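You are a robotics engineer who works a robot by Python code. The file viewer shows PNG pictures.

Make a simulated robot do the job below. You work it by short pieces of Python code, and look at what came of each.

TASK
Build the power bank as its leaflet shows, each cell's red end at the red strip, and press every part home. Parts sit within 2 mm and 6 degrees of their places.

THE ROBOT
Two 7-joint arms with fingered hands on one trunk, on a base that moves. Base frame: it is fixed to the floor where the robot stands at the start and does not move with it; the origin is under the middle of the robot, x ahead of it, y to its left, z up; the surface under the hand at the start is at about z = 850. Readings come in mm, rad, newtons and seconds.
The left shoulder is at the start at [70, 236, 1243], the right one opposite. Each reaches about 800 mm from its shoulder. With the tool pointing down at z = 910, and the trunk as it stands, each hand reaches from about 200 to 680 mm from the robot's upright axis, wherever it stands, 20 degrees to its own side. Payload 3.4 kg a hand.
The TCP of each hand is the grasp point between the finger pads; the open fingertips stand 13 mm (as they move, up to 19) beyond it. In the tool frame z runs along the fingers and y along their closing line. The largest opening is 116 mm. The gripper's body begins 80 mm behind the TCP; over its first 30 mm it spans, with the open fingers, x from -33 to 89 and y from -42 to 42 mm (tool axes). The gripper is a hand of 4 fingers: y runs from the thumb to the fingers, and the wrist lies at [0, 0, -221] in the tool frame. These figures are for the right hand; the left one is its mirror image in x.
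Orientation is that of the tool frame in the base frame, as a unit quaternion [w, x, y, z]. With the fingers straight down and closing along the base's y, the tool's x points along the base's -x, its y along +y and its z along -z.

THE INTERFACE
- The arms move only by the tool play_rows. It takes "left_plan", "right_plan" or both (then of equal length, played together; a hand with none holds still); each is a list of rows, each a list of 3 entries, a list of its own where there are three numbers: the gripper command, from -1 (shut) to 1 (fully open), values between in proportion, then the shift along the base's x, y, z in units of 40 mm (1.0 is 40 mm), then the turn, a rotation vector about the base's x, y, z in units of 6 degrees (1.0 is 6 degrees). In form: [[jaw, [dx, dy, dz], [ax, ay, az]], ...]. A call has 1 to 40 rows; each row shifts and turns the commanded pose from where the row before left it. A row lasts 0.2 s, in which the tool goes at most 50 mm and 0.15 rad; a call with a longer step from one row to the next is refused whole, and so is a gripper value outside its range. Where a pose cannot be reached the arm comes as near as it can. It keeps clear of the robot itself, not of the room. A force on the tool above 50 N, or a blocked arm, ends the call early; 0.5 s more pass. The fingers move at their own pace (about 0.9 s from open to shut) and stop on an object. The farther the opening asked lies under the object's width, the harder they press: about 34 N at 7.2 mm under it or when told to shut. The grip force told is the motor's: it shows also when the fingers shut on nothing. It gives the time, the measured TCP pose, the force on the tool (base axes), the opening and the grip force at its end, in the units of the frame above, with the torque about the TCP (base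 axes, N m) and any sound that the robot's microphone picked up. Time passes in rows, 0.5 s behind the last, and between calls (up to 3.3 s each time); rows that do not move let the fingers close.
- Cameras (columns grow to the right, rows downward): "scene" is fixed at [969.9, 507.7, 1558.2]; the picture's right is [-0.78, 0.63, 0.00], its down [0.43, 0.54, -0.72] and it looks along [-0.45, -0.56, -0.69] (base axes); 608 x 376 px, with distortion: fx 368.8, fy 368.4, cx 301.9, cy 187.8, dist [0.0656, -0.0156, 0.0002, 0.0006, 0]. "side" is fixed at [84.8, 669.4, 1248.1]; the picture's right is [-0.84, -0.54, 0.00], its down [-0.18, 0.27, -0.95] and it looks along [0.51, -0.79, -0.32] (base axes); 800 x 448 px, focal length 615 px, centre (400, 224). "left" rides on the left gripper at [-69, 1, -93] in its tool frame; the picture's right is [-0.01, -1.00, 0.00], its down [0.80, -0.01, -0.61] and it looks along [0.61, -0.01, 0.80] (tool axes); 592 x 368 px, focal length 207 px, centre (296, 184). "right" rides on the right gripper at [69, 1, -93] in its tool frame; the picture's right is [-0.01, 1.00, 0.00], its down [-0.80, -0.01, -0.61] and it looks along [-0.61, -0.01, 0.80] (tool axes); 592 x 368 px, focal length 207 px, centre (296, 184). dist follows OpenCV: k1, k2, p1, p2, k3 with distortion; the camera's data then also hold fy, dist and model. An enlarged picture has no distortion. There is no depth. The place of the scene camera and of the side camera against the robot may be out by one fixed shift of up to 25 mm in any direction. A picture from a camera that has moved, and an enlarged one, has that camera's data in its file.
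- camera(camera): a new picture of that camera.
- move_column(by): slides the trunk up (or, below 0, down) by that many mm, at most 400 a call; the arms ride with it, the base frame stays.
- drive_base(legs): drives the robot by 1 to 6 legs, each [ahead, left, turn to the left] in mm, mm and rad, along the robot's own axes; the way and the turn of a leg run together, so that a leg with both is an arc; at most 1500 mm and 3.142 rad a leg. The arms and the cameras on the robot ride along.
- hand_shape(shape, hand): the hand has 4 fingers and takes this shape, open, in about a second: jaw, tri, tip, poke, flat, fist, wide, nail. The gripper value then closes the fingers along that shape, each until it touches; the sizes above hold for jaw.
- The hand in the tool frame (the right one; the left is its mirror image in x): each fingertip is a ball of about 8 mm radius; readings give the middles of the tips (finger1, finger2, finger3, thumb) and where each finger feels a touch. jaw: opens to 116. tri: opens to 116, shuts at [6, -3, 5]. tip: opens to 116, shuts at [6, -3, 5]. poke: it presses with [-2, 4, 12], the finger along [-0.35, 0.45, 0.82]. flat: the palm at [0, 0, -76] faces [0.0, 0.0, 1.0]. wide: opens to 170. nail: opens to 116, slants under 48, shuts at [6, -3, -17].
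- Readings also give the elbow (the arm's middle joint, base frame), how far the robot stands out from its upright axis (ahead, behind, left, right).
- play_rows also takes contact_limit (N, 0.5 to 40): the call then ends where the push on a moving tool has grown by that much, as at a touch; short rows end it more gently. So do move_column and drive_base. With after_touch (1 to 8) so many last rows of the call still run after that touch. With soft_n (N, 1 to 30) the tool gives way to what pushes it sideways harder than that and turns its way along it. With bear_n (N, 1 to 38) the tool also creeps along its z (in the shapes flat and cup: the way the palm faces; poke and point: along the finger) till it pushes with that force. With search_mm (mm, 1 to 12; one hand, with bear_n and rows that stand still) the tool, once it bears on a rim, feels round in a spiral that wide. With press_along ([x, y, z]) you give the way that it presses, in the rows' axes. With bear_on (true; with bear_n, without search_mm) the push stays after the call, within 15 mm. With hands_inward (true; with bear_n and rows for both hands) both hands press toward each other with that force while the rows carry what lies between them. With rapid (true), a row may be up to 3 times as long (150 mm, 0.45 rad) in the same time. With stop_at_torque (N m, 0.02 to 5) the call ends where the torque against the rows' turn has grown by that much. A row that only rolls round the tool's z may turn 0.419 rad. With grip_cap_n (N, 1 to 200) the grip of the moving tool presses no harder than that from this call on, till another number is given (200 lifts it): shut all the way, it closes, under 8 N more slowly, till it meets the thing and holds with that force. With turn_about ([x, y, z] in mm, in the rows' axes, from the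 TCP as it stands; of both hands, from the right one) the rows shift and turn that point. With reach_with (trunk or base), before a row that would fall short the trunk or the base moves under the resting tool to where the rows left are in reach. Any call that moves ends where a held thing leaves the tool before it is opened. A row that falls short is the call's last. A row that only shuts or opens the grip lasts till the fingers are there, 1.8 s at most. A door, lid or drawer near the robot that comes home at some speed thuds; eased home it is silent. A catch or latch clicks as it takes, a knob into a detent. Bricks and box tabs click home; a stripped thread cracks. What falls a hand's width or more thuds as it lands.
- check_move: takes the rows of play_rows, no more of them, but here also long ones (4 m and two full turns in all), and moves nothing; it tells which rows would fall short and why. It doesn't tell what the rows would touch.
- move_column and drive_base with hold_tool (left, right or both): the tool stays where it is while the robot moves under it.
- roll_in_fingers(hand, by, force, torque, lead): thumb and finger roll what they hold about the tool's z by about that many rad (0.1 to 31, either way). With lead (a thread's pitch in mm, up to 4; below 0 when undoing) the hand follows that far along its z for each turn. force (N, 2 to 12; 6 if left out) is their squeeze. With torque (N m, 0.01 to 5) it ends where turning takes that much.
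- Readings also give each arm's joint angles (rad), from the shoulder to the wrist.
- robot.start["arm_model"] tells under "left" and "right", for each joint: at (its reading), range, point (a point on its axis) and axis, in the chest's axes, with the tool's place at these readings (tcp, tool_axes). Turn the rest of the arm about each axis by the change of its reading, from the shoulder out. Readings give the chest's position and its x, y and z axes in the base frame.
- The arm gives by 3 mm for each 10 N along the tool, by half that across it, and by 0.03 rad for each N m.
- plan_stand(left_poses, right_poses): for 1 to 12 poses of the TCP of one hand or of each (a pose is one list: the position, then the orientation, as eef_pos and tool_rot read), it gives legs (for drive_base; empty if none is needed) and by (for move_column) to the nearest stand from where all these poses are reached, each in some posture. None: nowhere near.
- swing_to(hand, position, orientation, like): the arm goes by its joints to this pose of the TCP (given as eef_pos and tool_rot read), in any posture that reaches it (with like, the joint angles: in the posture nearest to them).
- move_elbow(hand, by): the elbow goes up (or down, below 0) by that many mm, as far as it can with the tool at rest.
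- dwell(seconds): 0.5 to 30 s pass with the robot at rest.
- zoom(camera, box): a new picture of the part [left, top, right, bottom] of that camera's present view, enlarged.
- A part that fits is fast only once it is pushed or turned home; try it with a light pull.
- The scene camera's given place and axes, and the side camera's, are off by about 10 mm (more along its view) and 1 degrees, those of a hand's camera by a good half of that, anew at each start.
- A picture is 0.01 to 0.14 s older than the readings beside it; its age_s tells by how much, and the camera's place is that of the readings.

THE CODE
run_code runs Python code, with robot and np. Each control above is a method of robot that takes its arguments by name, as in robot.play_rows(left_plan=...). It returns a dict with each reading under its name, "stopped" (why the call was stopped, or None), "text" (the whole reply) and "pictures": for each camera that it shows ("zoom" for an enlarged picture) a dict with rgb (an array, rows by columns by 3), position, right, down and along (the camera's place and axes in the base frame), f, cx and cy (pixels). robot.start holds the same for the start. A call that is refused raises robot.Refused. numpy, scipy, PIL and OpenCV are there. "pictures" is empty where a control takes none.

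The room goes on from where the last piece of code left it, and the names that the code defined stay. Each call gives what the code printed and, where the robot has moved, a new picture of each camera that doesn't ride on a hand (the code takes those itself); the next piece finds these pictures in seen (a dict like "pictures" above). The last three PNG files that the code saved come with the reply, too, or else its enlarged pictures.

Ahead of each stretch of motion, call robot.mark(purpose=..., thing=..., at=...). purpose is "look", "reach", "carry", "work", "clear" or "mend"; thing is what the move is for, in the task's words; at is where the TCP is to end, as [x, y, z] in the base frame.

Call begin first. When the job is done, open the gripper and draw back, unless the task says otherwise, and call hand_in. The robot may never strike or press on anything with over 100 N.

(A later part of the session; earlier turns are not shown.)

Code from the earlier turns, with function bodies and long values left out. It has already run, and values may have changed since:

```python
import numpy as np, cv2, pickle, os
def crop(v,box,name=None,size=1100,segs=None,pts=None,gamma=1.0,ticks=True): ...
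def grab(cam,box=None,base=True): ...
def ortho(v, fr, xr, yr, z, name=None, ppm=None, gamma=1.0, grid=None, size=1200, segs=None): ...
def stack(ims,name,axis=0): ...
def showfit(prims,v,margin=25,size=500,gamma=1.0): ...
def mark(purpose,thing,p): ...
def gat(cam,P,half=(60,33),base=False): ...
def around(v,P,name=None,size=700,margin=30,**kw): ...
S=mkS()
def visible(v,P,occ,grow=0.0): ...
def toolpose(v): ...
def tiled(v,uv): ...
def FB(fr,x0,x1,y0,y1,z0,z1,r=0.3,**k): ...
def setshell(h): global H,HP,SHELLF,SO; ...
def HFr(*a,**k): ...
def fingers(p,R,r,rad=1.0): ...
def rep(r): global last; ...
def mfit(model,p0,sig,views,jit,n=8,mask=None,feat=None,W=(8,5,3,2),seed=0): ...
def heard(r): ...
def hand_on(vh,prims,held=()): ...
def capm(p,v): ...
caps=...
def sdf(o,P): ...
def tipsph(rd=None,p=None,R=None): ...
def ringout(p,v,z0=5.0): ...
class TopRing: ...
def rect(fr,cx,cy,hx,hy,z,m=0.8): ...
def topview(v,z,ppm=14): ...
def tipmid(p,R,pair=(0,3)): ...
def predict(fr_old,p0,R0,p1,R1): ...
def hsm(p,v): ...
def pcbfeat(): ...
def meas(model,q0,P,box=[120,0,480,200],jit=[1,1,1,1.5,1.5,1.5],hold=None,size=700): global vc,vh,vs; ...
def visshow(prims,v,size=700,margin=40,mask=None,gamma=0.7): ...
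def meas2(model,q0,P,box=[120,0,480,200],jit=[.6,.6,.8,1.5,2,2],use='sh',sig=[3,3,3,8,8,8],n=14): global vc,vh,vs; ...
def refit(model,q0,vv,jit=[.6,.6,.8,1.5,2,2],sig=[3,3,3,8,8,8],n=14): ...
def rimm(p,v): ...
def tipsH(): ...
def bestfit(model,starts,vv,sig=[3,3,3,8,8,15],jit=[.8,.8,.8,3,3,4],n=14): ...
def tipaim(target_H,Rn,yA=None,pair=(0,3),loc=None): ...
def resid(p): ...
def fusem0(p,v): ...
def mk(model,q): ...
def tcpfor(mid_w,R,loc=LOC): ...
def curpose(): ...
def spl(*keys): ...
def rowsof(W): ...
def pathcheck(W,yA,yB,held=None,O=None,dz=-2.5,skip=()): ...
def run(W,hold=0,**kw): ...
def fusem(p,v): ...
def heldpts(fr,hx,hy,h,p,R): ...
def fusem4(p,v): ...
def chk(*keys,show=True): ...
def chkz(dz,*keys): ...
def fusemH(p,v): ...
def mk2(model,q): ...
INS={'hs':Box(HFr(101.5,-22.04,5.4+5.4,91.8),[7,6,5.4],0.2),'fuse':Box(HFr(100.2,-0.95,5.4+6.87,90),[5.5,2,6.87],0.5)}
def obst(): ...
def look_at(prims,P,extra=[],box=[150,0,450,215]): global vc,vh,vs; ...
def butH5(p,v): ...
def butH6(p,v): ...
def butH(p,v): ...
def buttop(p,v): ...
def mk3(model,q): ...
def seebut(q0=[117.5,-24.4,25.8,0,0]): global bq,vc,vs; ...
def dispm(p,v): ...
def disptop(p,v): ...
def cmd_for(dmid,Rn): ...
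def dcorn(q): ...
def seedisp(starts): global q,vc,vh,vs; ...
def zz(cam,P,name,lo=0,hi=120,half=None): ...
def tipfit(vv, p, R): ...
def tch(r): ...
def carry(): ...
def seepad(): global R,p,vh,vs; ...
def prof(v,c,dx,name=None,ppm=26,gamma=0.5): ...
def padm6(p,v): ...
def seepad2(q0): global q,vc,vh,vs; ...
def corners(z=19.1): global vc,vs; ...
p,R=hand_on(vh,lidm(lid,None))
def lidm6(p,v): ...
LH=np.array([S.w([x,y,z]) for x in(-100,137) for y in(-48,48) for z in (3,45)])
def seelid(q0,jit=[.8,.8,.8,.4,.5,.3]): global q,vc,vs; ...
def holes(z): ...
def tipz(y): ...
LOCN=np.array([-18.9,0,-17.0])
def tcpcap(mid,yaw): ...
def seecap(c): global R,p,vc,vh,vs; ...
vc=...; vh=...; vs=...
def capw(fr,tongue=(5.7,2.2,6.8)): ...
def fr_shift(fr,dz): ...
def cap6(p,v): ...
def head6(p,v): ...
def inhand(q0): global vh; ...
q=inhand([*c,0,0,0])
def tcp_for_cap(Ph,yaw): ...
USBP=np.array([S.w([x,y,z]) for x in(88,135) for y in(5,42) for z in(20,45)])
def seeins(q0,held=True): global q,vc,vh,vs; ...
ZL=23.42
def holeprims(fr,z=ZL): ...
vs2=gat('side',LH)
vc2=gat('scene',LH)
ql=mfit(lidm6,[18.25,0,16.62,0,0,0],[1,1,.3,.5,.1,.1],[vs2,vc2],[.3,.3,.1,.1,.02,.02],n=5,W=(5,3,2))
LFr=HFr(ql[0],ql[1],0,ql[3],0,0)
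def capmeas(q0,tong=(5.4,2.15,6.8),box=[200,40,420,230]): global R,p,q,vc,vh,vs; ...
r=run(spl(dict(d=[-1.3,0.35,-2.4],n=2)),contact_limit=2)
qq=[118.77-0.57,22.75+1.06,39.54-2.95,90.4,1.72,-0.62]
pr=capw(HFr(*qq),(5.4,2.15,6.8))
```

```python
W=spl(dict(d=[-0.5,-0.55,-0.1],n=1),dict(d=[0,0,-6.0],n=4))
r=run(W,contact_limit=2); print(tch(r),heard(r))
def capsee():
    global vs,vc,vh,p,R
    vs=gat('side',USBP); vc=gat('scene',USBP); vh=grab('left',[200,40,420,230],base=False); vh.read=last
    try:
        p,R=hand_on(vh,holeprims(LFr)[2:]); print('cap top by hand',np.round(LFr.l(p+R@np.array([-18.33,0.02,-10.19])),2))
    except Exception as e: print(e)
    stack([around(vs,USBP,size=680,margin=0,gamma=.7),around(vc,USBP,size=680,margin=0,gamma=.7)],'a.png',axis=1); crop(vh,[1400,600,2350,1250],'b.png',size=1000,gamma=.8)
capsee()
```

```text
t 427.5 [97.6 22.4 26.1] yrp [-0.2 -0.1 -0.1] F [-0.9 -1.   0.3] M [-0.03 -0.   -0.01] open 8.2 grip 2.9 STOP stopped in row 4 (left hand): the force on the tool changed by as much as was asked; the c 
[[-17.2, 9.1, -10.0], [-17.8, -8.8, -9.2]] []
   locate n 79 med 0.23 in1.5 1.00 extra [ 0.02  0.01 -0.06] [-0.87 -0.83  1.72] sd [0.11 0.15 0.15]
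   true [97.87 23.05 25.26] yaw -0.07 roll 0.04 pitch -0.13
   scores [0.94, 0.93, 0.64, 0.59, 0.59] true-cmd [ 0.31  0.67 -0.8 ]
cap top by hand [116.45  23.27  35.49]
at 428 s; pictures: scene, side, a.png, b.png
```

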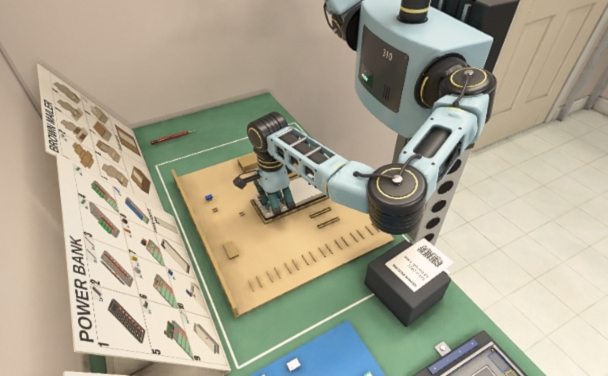

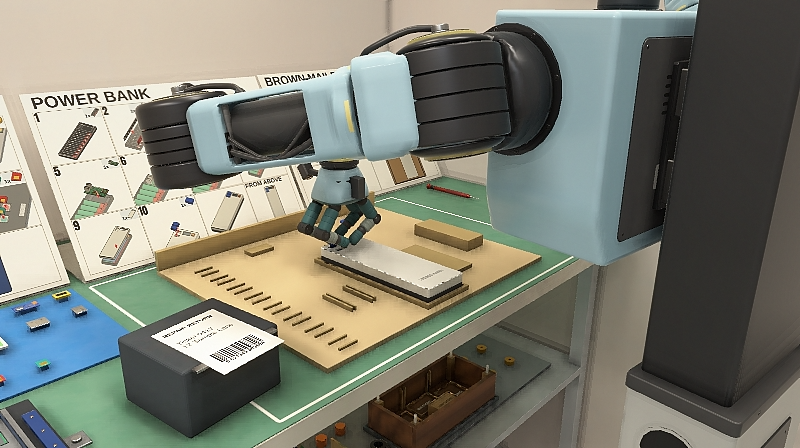

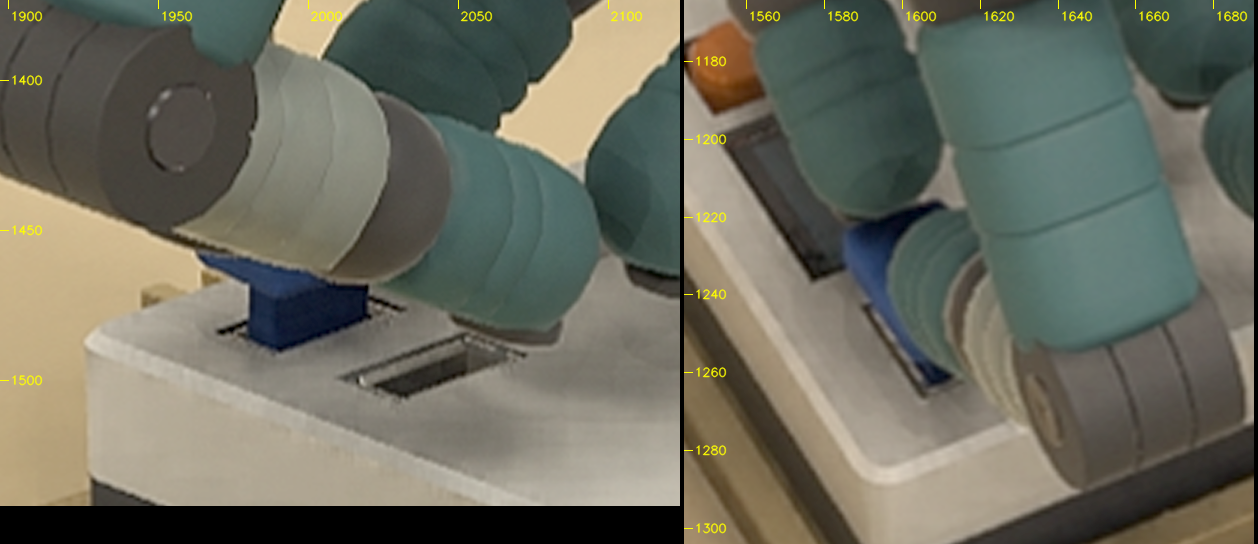

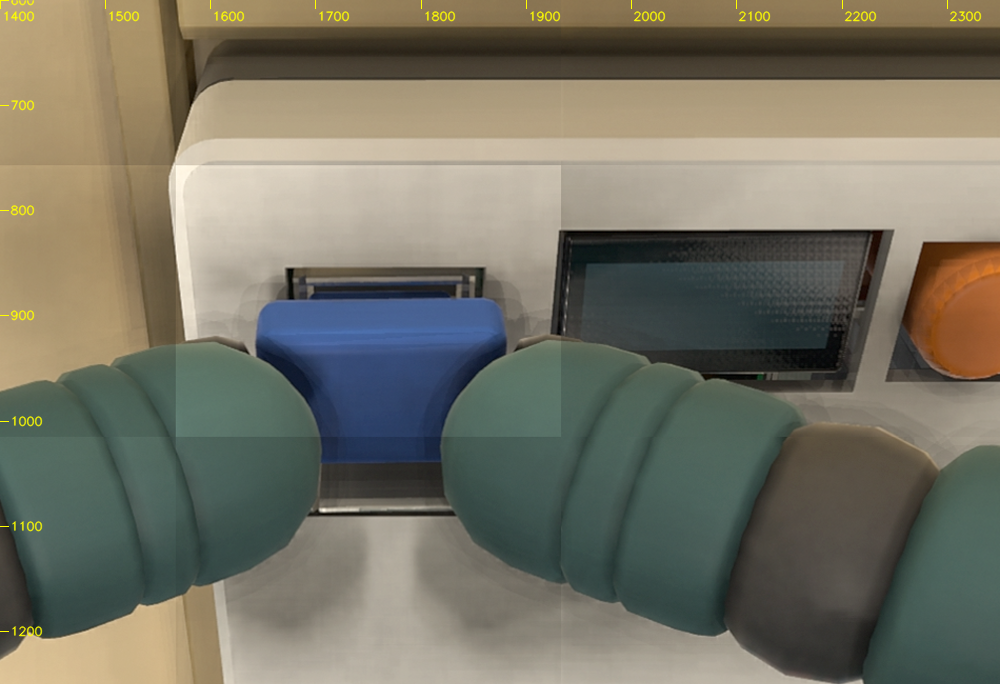

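```python
a=crop(vh,[1630,830,1900,1060],size=680,gamma=.6); b=around(vs,H.w([117.3,23,26]),size=680,margin=38,gamma=.6)
stack([a,b],'a.png',axis=1)
stack([ortho(v,LFr,(108,126),(12,34),23.35,ppm=24,gamma=0.55,grid=1) for v in (vs,vc,vh)],'c.png',axis=1)
```

```text
at 428 s; pictures: a.png, c.png
```

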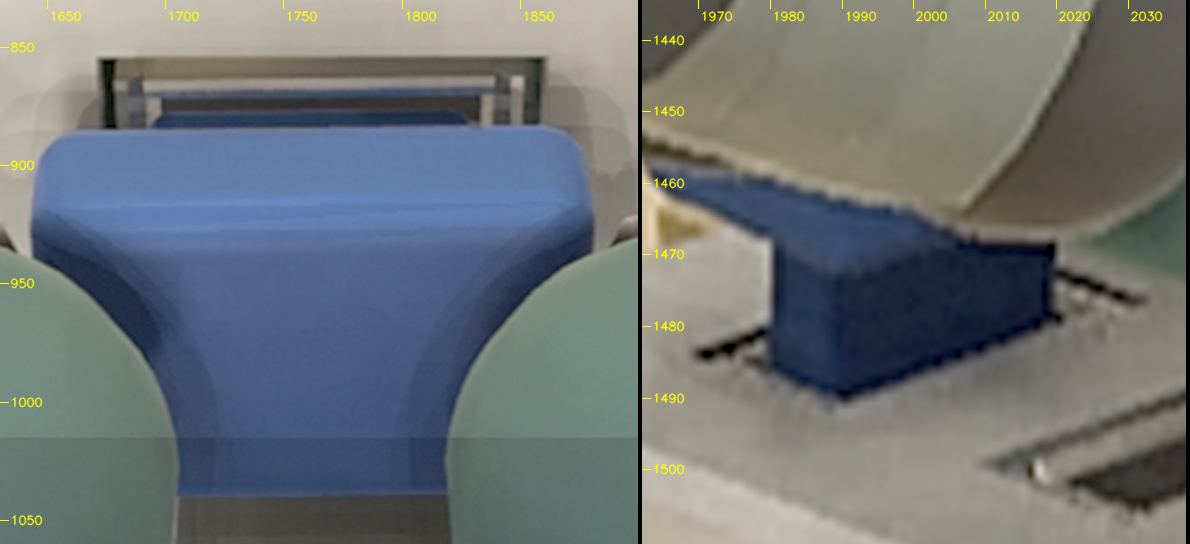

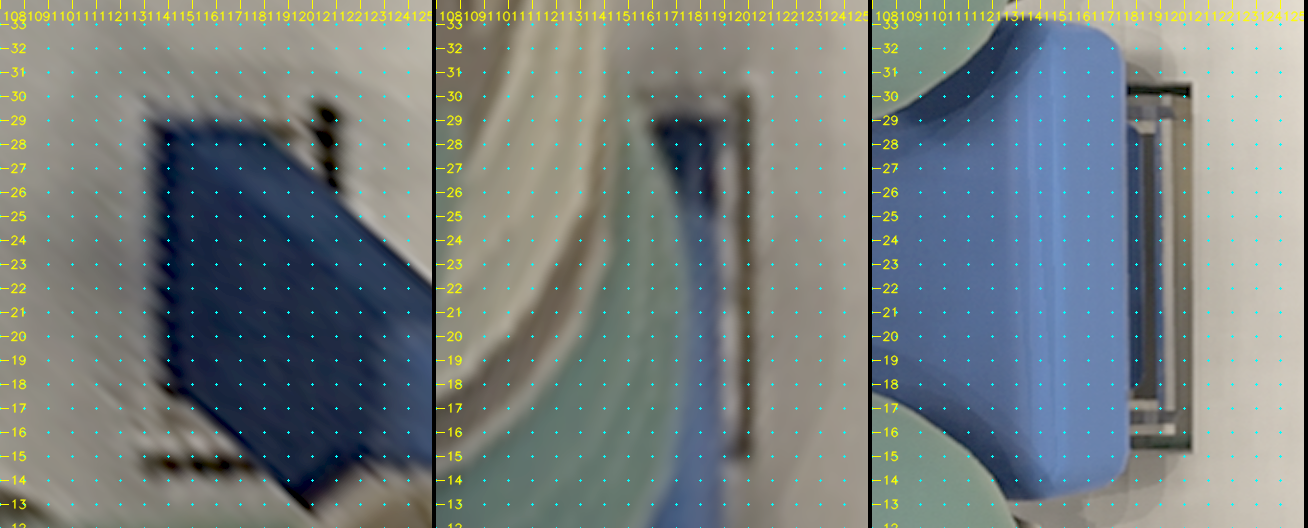

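```python
r=run(spl(dict(d=[0.8,0,-1.2],n=3))); print(tch(r),heard(r))
def capsee2(x0=117.25):
    capsee()
    a=crop(vh,[1630,830,1900,1060],size=680,gamma=.6); b=around(vs,H.w([x0,23,26]),size=680,margin=42,gamma=.6)
    stack([a,b],'a.png',axis=1)
    stack([ortho(v,LFr,(x0-9.25,x0+8.75),(12,34),23.35,ppm=24,gamma=0.55,grid=1) for v in (vs,vc,vh)],'c.png',axis=1)
capsee2()
```

```text
t 428.4 [98.5 21.9 25.5] yrp [-0.2 -0.1 -0.1] F [-0.8 -0.9  0.3] M [ 0.   -0.02  0.  ] open 8.0 grip 3.3  
   rows 3 err [ 0.19 -0.45  0.6 ]
[[-17.2, 8.6, -9.6], [-18.8, -9.0, -9.5]] []
   locate n 76 med 0.26 in1.5 1.00 extra [0.02 0.02 0.03] [-0.85  0.52  0.37] sd [0.11 0.12 0.14]
   true [98.28 22.29 24.7 ] yaw -0.06 roll 0.07 pitch -0.09
   scores [0.92, 0.92, 0.92, 0.92, 0.6] true-cmd [-0.08 -0.09 -0.16]
cap top by hand [116.86  22.5   34.91]
at 428 s; pictures: scene, side, b.png, a.png, c.png
```

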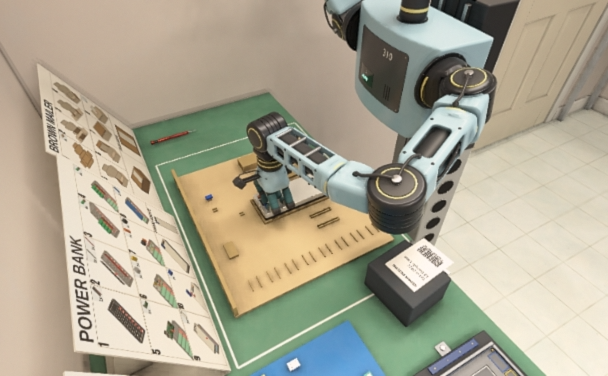

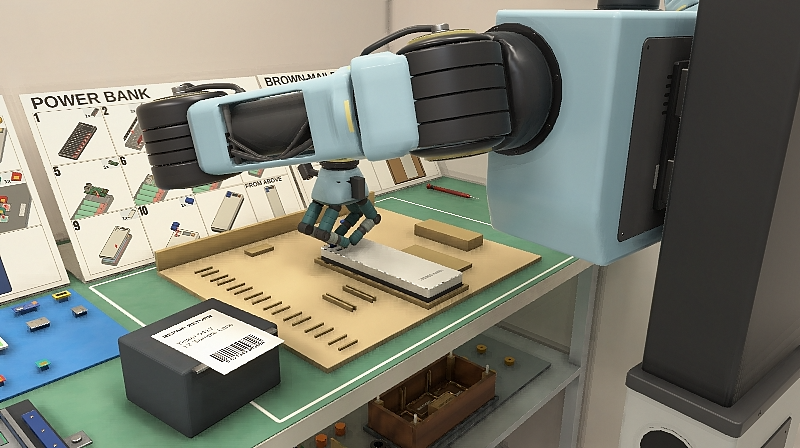

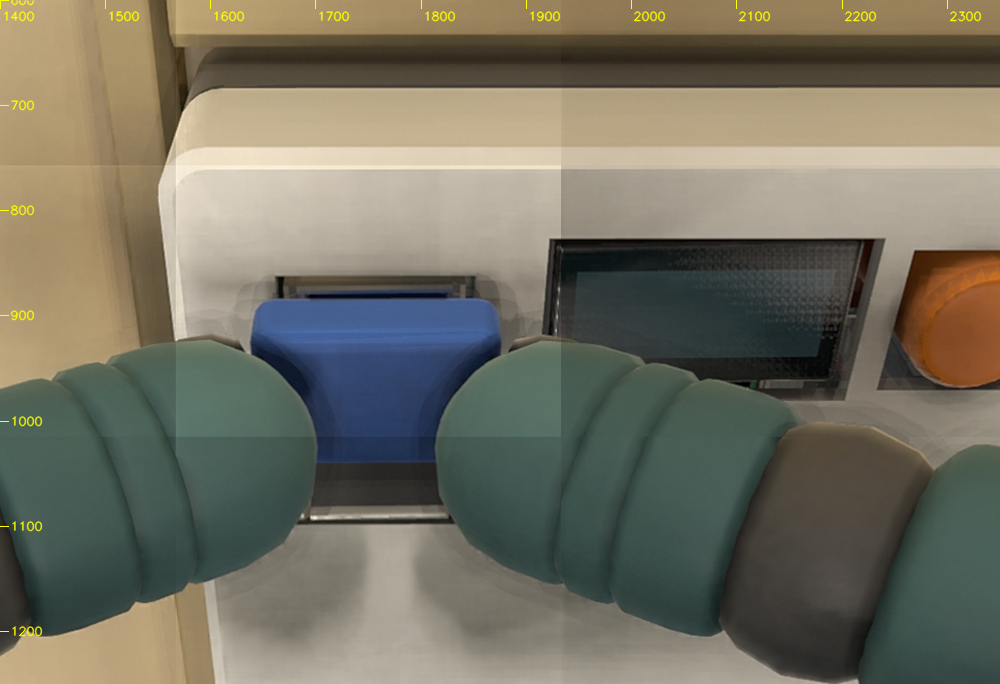

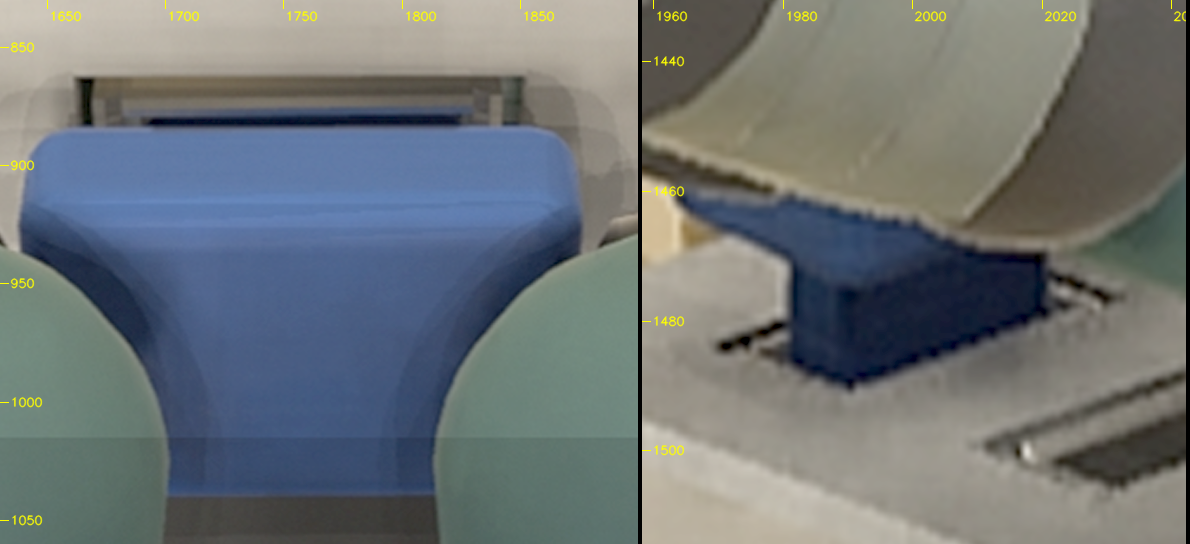

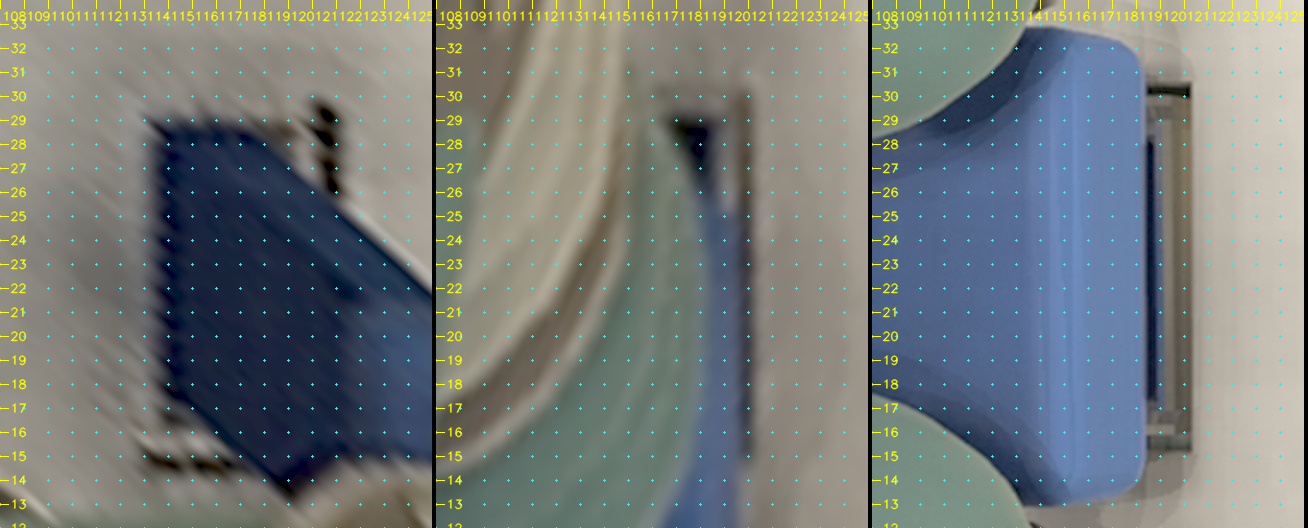

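```python
mark('work','blue cap',tcp_for_cap([117.25,23,29.1],0))
r=run(spl(dict(d=[0.2,0.35,-5.2],n=4)),contact_limit=3.5); print(tch(r),heard(r))
capsee2()
```

```text
t 430.1 [98.5 21.9 20.9] yrp [-0.2 -0.1 -0.2] F [0.3 0.2 1.9] M [ 0.02 -0.01 -0.01] open 8.2 grip 3.0 STOP stopped in row 4 (left hand): the force on the tool changed by as much as was asked; the c 
[[-17.9, 9.3, -10.3], [-18.2, -9.5, -9.0]] []
   locate n 62 med 0.22 in1.5 1.00 extra [ 0.02  0.   -0.05] [-0.43 -0.17  2.3 ] sd [0.12 0.11 0.19]
   true [98.82 22.57 20.22] yaw -0.08 roll 0.03 pitch -0.19
   scores [0.92, 0.92, 0.68, 0.67, 0.63] true-cmd [ 0.28  0.63 -0.64]
cap top by hand [117.39  22.79  30.47]
at 430 s; pictures: scene, side, b.png, a.png, c.png
```

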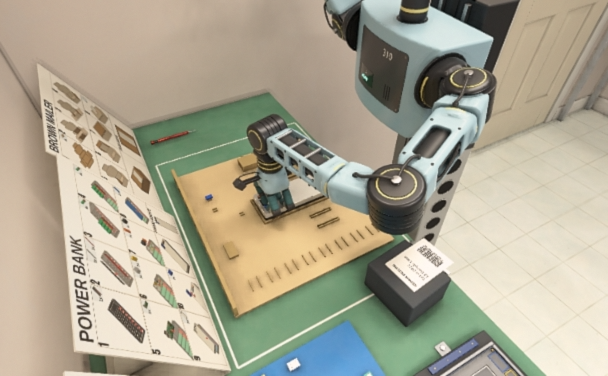

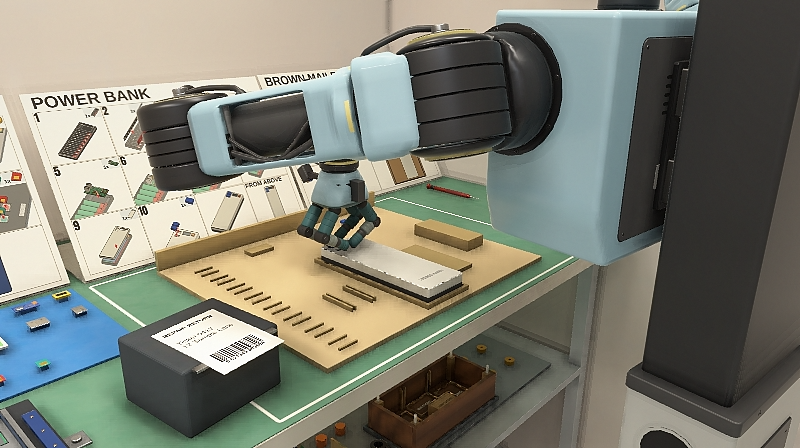

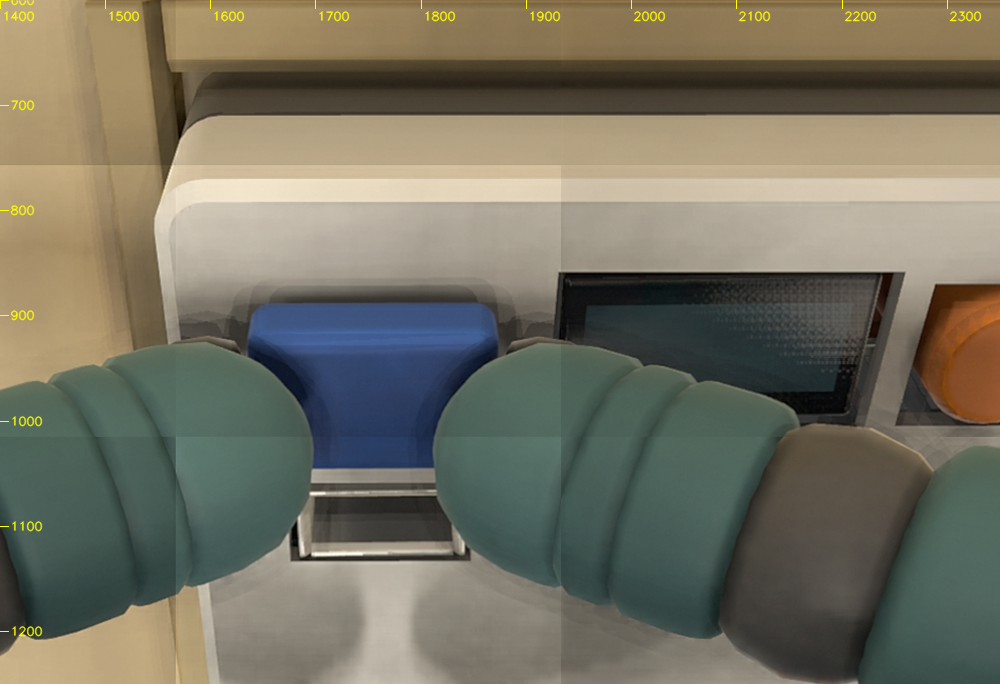

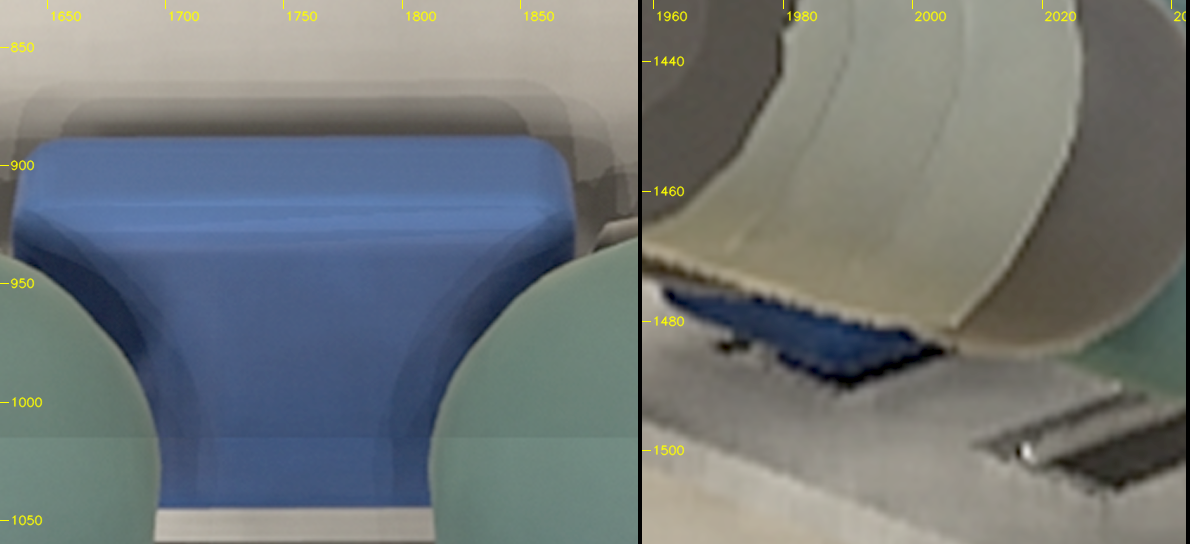

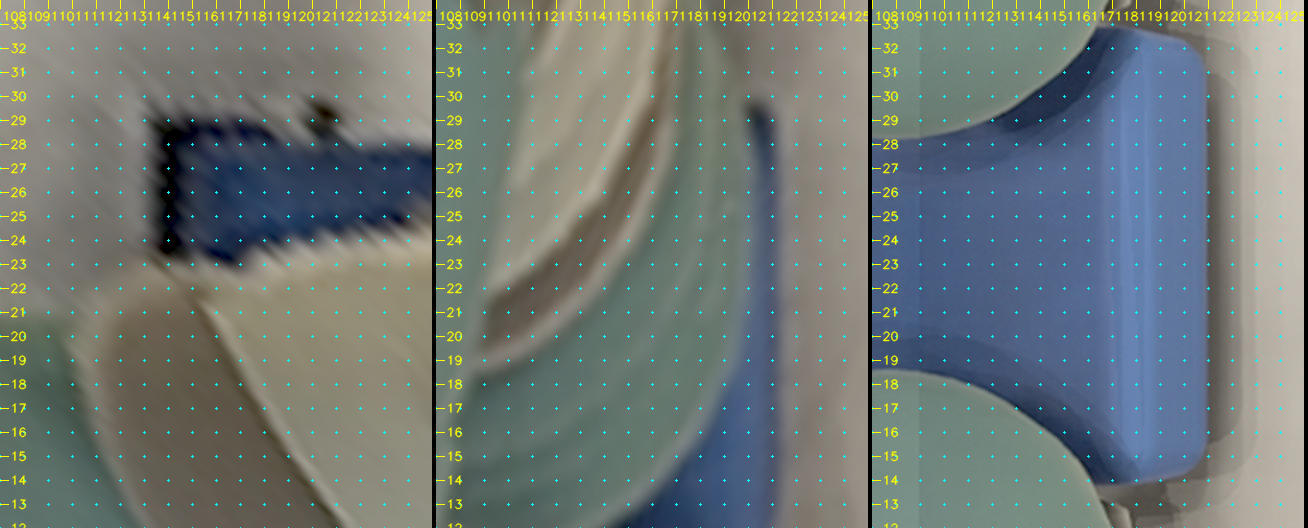

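```python
r=run(spl(dict(d=[0,0.2,-6],n=4)),contact_limit=10,grip_cap_n=7); print(np.round(r['left_fingertips'],1).tolist(),tch(r),heard(r))
capsee2()
```

```text
t 431.2 [98.3 21.  20. ] yrp [-0.2 -0.1 -0.6] F [ 0.8 -2.6 11.5] M [ 0.01 -0.21 -0.01] open 7.4 grip 7.0  ['heard: snap']
   rows 4 err [-0.25 -1.15  5.1 ]
[[-19.2, 12.1, -18.3], [18.3, 6.6, -20.3], [18.8, -6.8, -19.9], [-19.1, -12.0, -18.5]] [[-17.9, 8.6, -10.3], [-17.7, -9.5, -10.4]] ['heard: snap']
   locate n 61 med 0.21 in1.5 0.97 extra [-0.05  0.01 -0.13] [-0.11 -0.35  0.24] sd [0.12 0.11 0.21]
   true [98.44 22.48 18.67] yaw -0.12 roll -0.02 pitch -0.43
   scores [0.92, 0.92, 0.9, 0.68, 0.46] true-cmd [-0.09  0.35  3.81]
cap top by hand [116.97  22.7   29.  ]
at 431 s; pictures: scene, side, b.png, a.png, c.png
```

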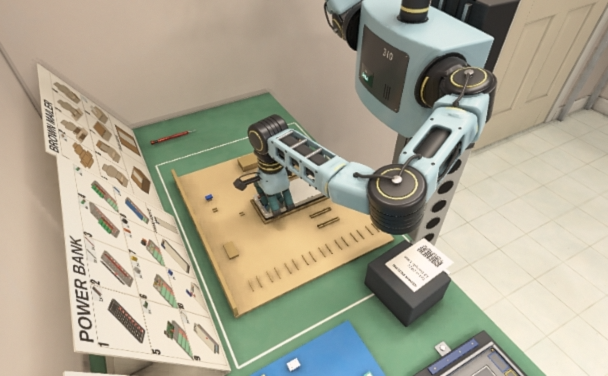

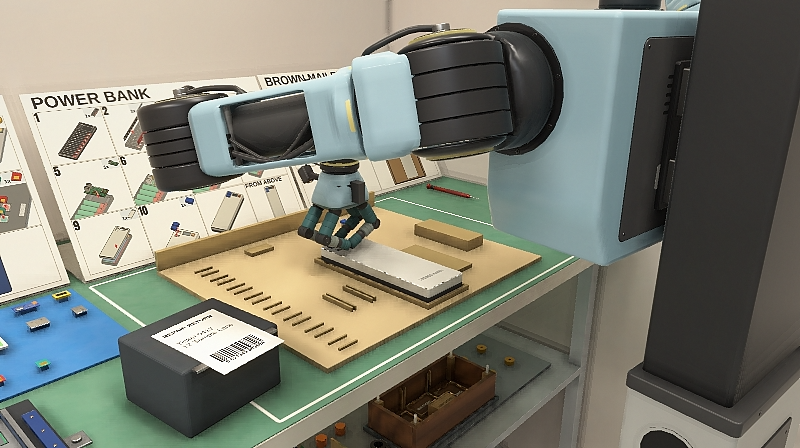

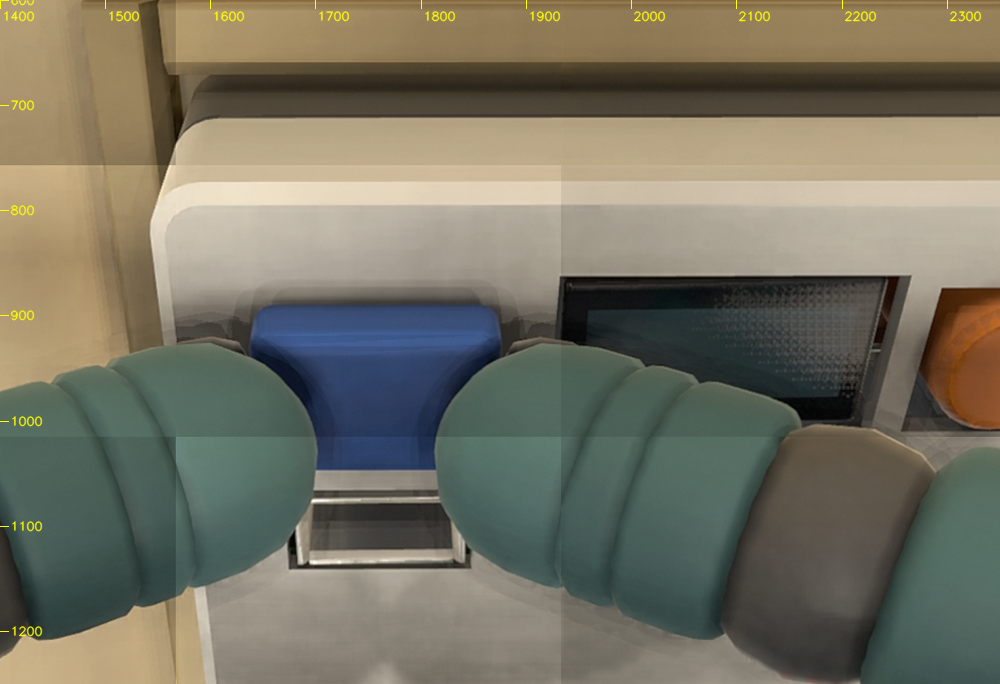

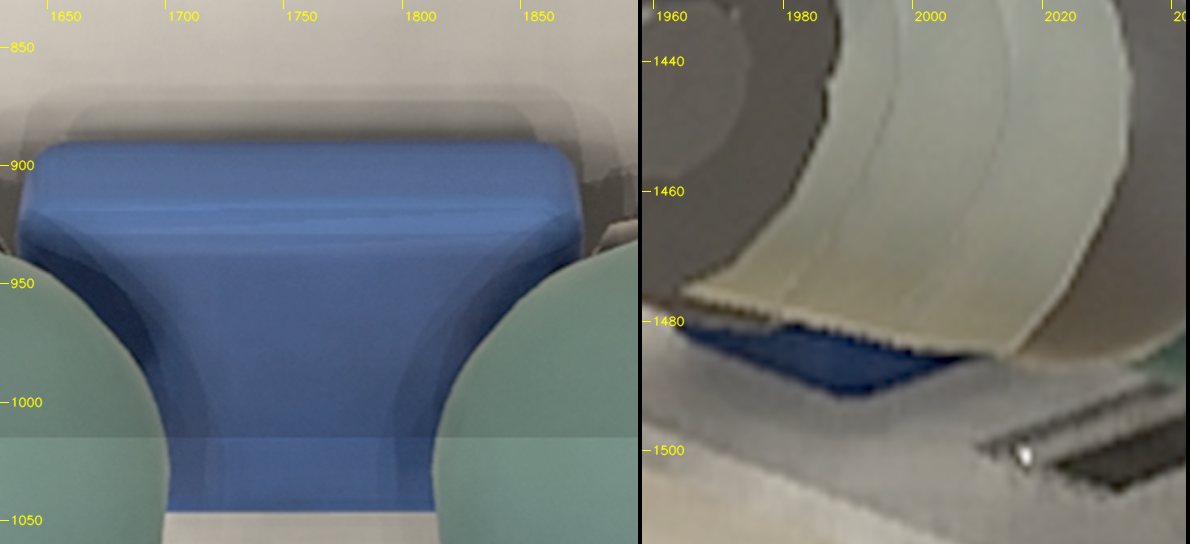

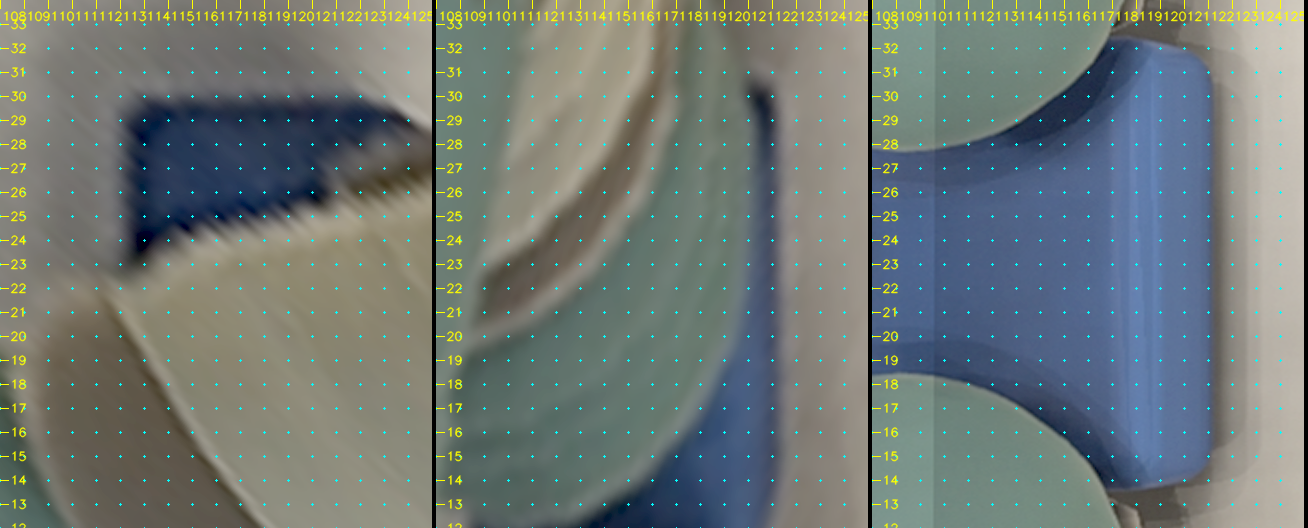

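```python
INS['cap0']=capw(HFr(117.25,23,29.4,90,0,0))[0]
c1=caps[1]; hov=tcpcap([c1[0]-1.2,c1[1]-0.8,c1[2]+14.5],-90); fin=tcpcap([c1[0],c1[1],c1[2]+6.8],-90)
W=spl(dict(d=[0,0,4.0],n=1),dict(open=16,n=1),dict(d=[0,0,12],n=2),dict(p=[118,4,41],yaw=-20,roll=0,pitch=0,n=3),dict(p=[hov[0]-10,hov[1]+7,27],yaw=-82,n=9),dict(p=hov,yaw=-90,n=4))
pathcheck(W,15.8,15.8,dz=0); t=robot.check_move(left_plan=rowsof(W)[0])['text']; print(t[:200])
mt=max(np.linalg.norm(r_[2])*6 for r_ in rowsof(W)[0]); print(mt)
if t.startswith('every') and mt<8.55:
    mark('reach','blue cap',fin)
    r=run(W,grip_cap_n=3); print(np.round(r['left_fingertips'],1).tolist(),tch(r),heard(r))
    seecap(c1)
```

```text
rows 20 max step 18.0 max turn 8.2
[(1.2, 'cap0'), (1.2, 'cap0'), (5.1, 'cap0'), (11.0, 'cap0'), (13.8, 'cap0'), (17.8, 'cap0'), (19.2, 'cap0'), (19.0, 'cap0'), (19.1, 'cap0'), (21.3, 'but'), (22.9, 'lid'), (27.5, 'lid'), (37.2, 'lid'), (32.0, 'cap1'), (27.3, 'cap1'), (24.6, 'cap1'), (20.2, 'cap1'), (14.0, 'cap1'), (9.1, 'cap1'), (7.5, 'cap1')]
every row is in reach
left fingertips at the last pose, as now bent (base frame): [[770.0, -175.0, 885.0], [772.0, -137.0, 888.0], [758.0, -135.0, 887.0], [747.0, -171.0, 885.0]]
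8.186700913552682
t 436.4 [227.6 -86.4   7.6] yrp [-89.8  -0.2  -0. ] F [ 0.4  0.3 -0.2] M [0.01 0.03 0.  ] open 15.2 grip 0.1  
   rows 20 err [0.46 0.41 0.07]
[[-18.9, 16.2, -16.7], [18.4, 16.0, -16.5], [18.6, -15.8, -17.9], [-19.8, -15.9, -16.2]] [] []
   locate n 35 med 0.42 in1.5 1.00 extra [-0.02 -0.02  0.05] [1.97 1.72 0.06] sd [0.11 0.12 0.25]
   true [227.18 -86.49   7.62] yaw -89.79 roll -0.05 pitch -0.01
   scores [0.87, 0.86, 0.43, 0.37, 0.27] true-cmd [0.06 0.34 0.13]
tips [array([15.1, -0.4, 14.4]), array([14.8, 36.9, 14.1]), array([-17. ,  37. ,  15.5]), array([-17. ,  -1.4,  13.8])] mid [-1.08 -0.45 14.65] reading [-0.69 -0.35 14.63]
at 436 s; pictures: scene, side, a.png, b.png, c.png
```

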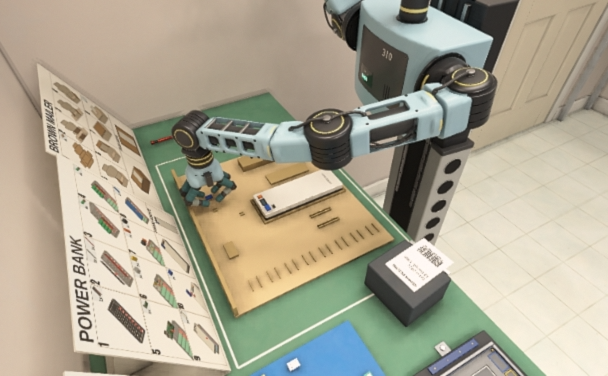

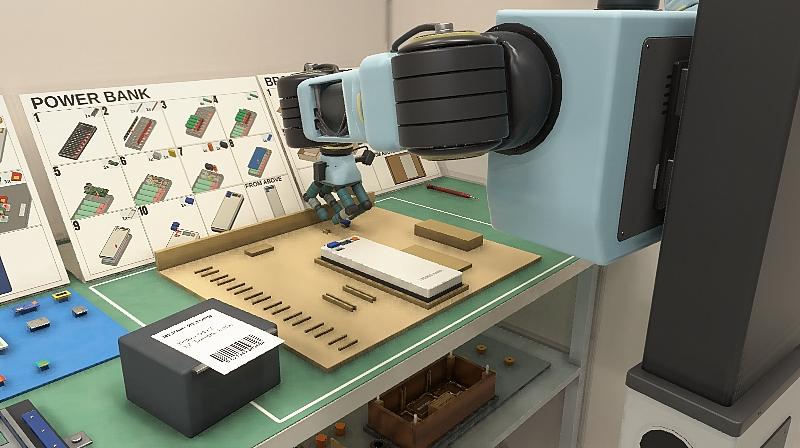

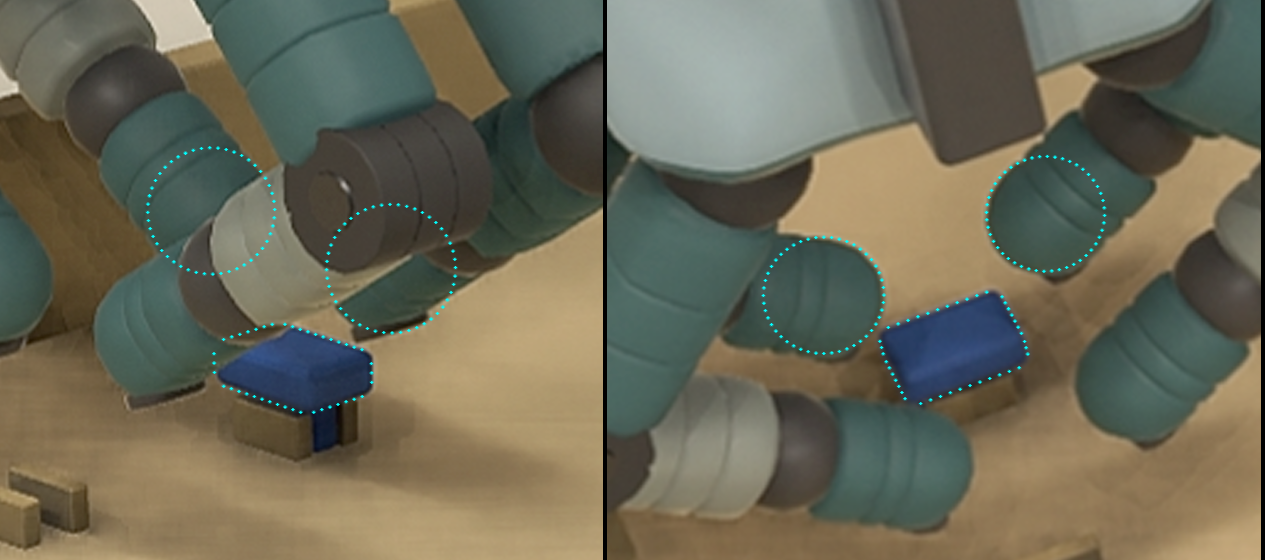

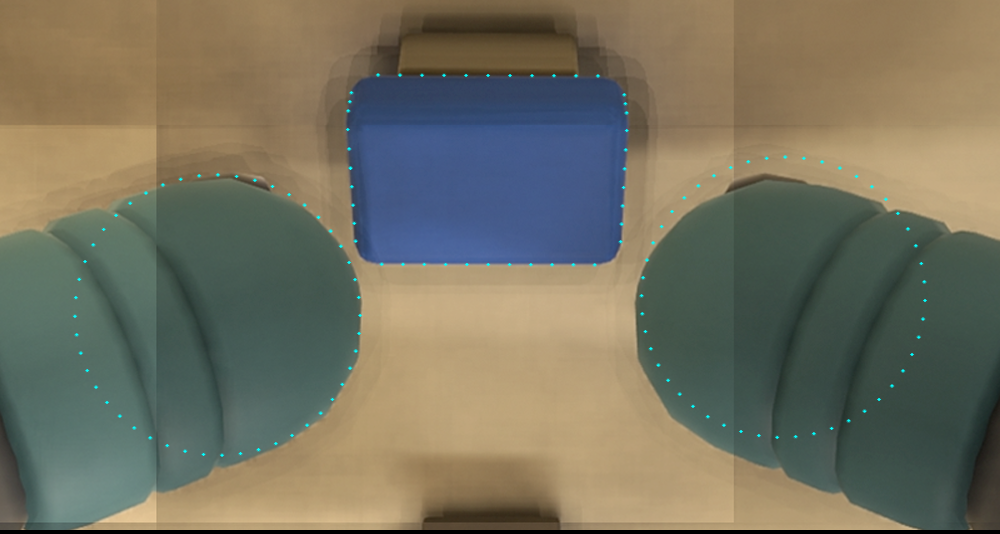

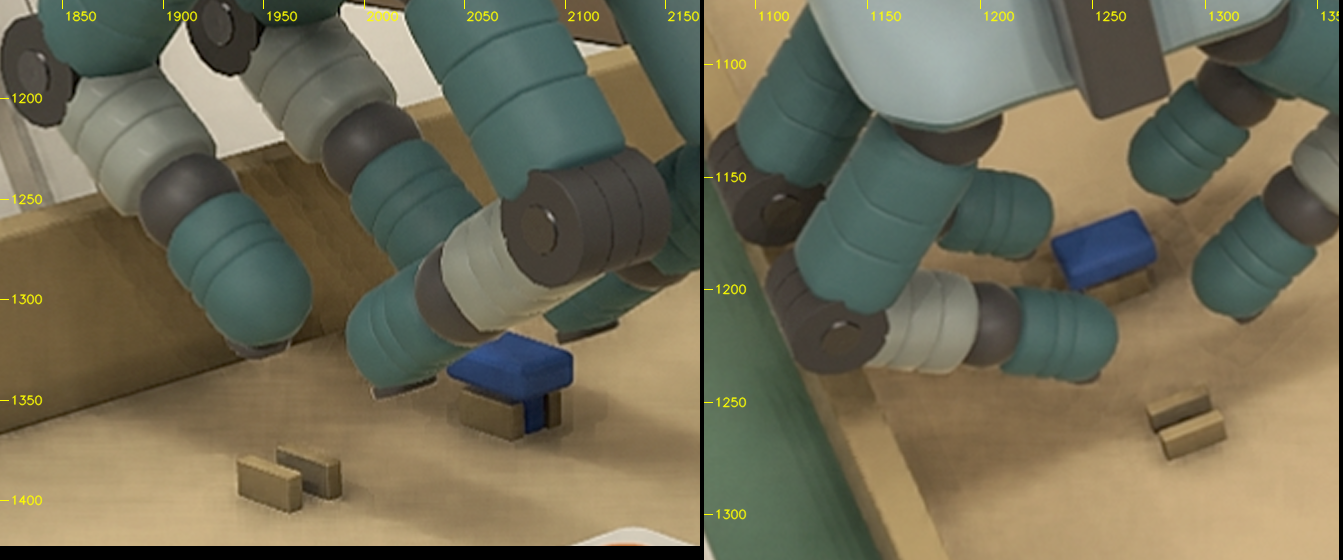

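```python
c1=np.r_[caps[1][:2],caps[0][2],0.02,caps[0][4:]]
p,R=hand_on(vh,capm(c1,None)); m=S.l(p+R@LOCN)-c1[:3]; print(m)
d=np.array([0,0,7.0])-m
r=run(spl(dict(d=[d[0],d[1],-3.2],n=2),dict(d=[0,0,d[2]+3.2],n=2)),contact_limit=3); print(tch(r),heard(r))
seecap(c1)
```

```text
locate n 35 med 0.22 in1.5 1.00 extra [-0.02 -0.02  0.05] [1.97 1.79 0.47] sd [0.11 0.11 0.23]
   true [227.18 -86.19   7.33] yaw -89.79 roll -0.06 pitch -0.01
   scores [0.92, 0.92, 0.41, 0.39, 0.29] true-cmd [ 0.06  0.63 -0.15]
[-1.08 -0.15 14.28]
t 437.6 [227.3 -86.1   1. ] yrp [-89.8  -0.2  -0. ] F [ 0.7  0.3 -0.6] M [0.02 0.   0.01] open 15.2 grip 0.0  
   rows 4 err [-0.88  0.62  0.75]
[] []
   locate n 27 med 0.25 in1.5 1.00 extra [ 0.   -0.03  0.06] [ 0.51 -0.46  0.42] sd [0.11 0.1  0.27]
   true [228.43 -85.91   0.27] yaw -89.74 roll -0.00 pitch -0.04
   scores [0.94, 0.94, 0.93, 0.93, 0.75] true-cmd [0.23 0.76 0.06]
tips [array([16.4,  0.2,  6.9]), array([16. , 37.5,  6.7]), array([-15.8,  37.5,   8.1]), array([-15.7,  -0.9,   6.4])] mid [0.18 0.12 7.2 ] reading [-0.95  0.02  7.94]
at 438 s; pictures: scene, side, a.png, b.png, c.png
```

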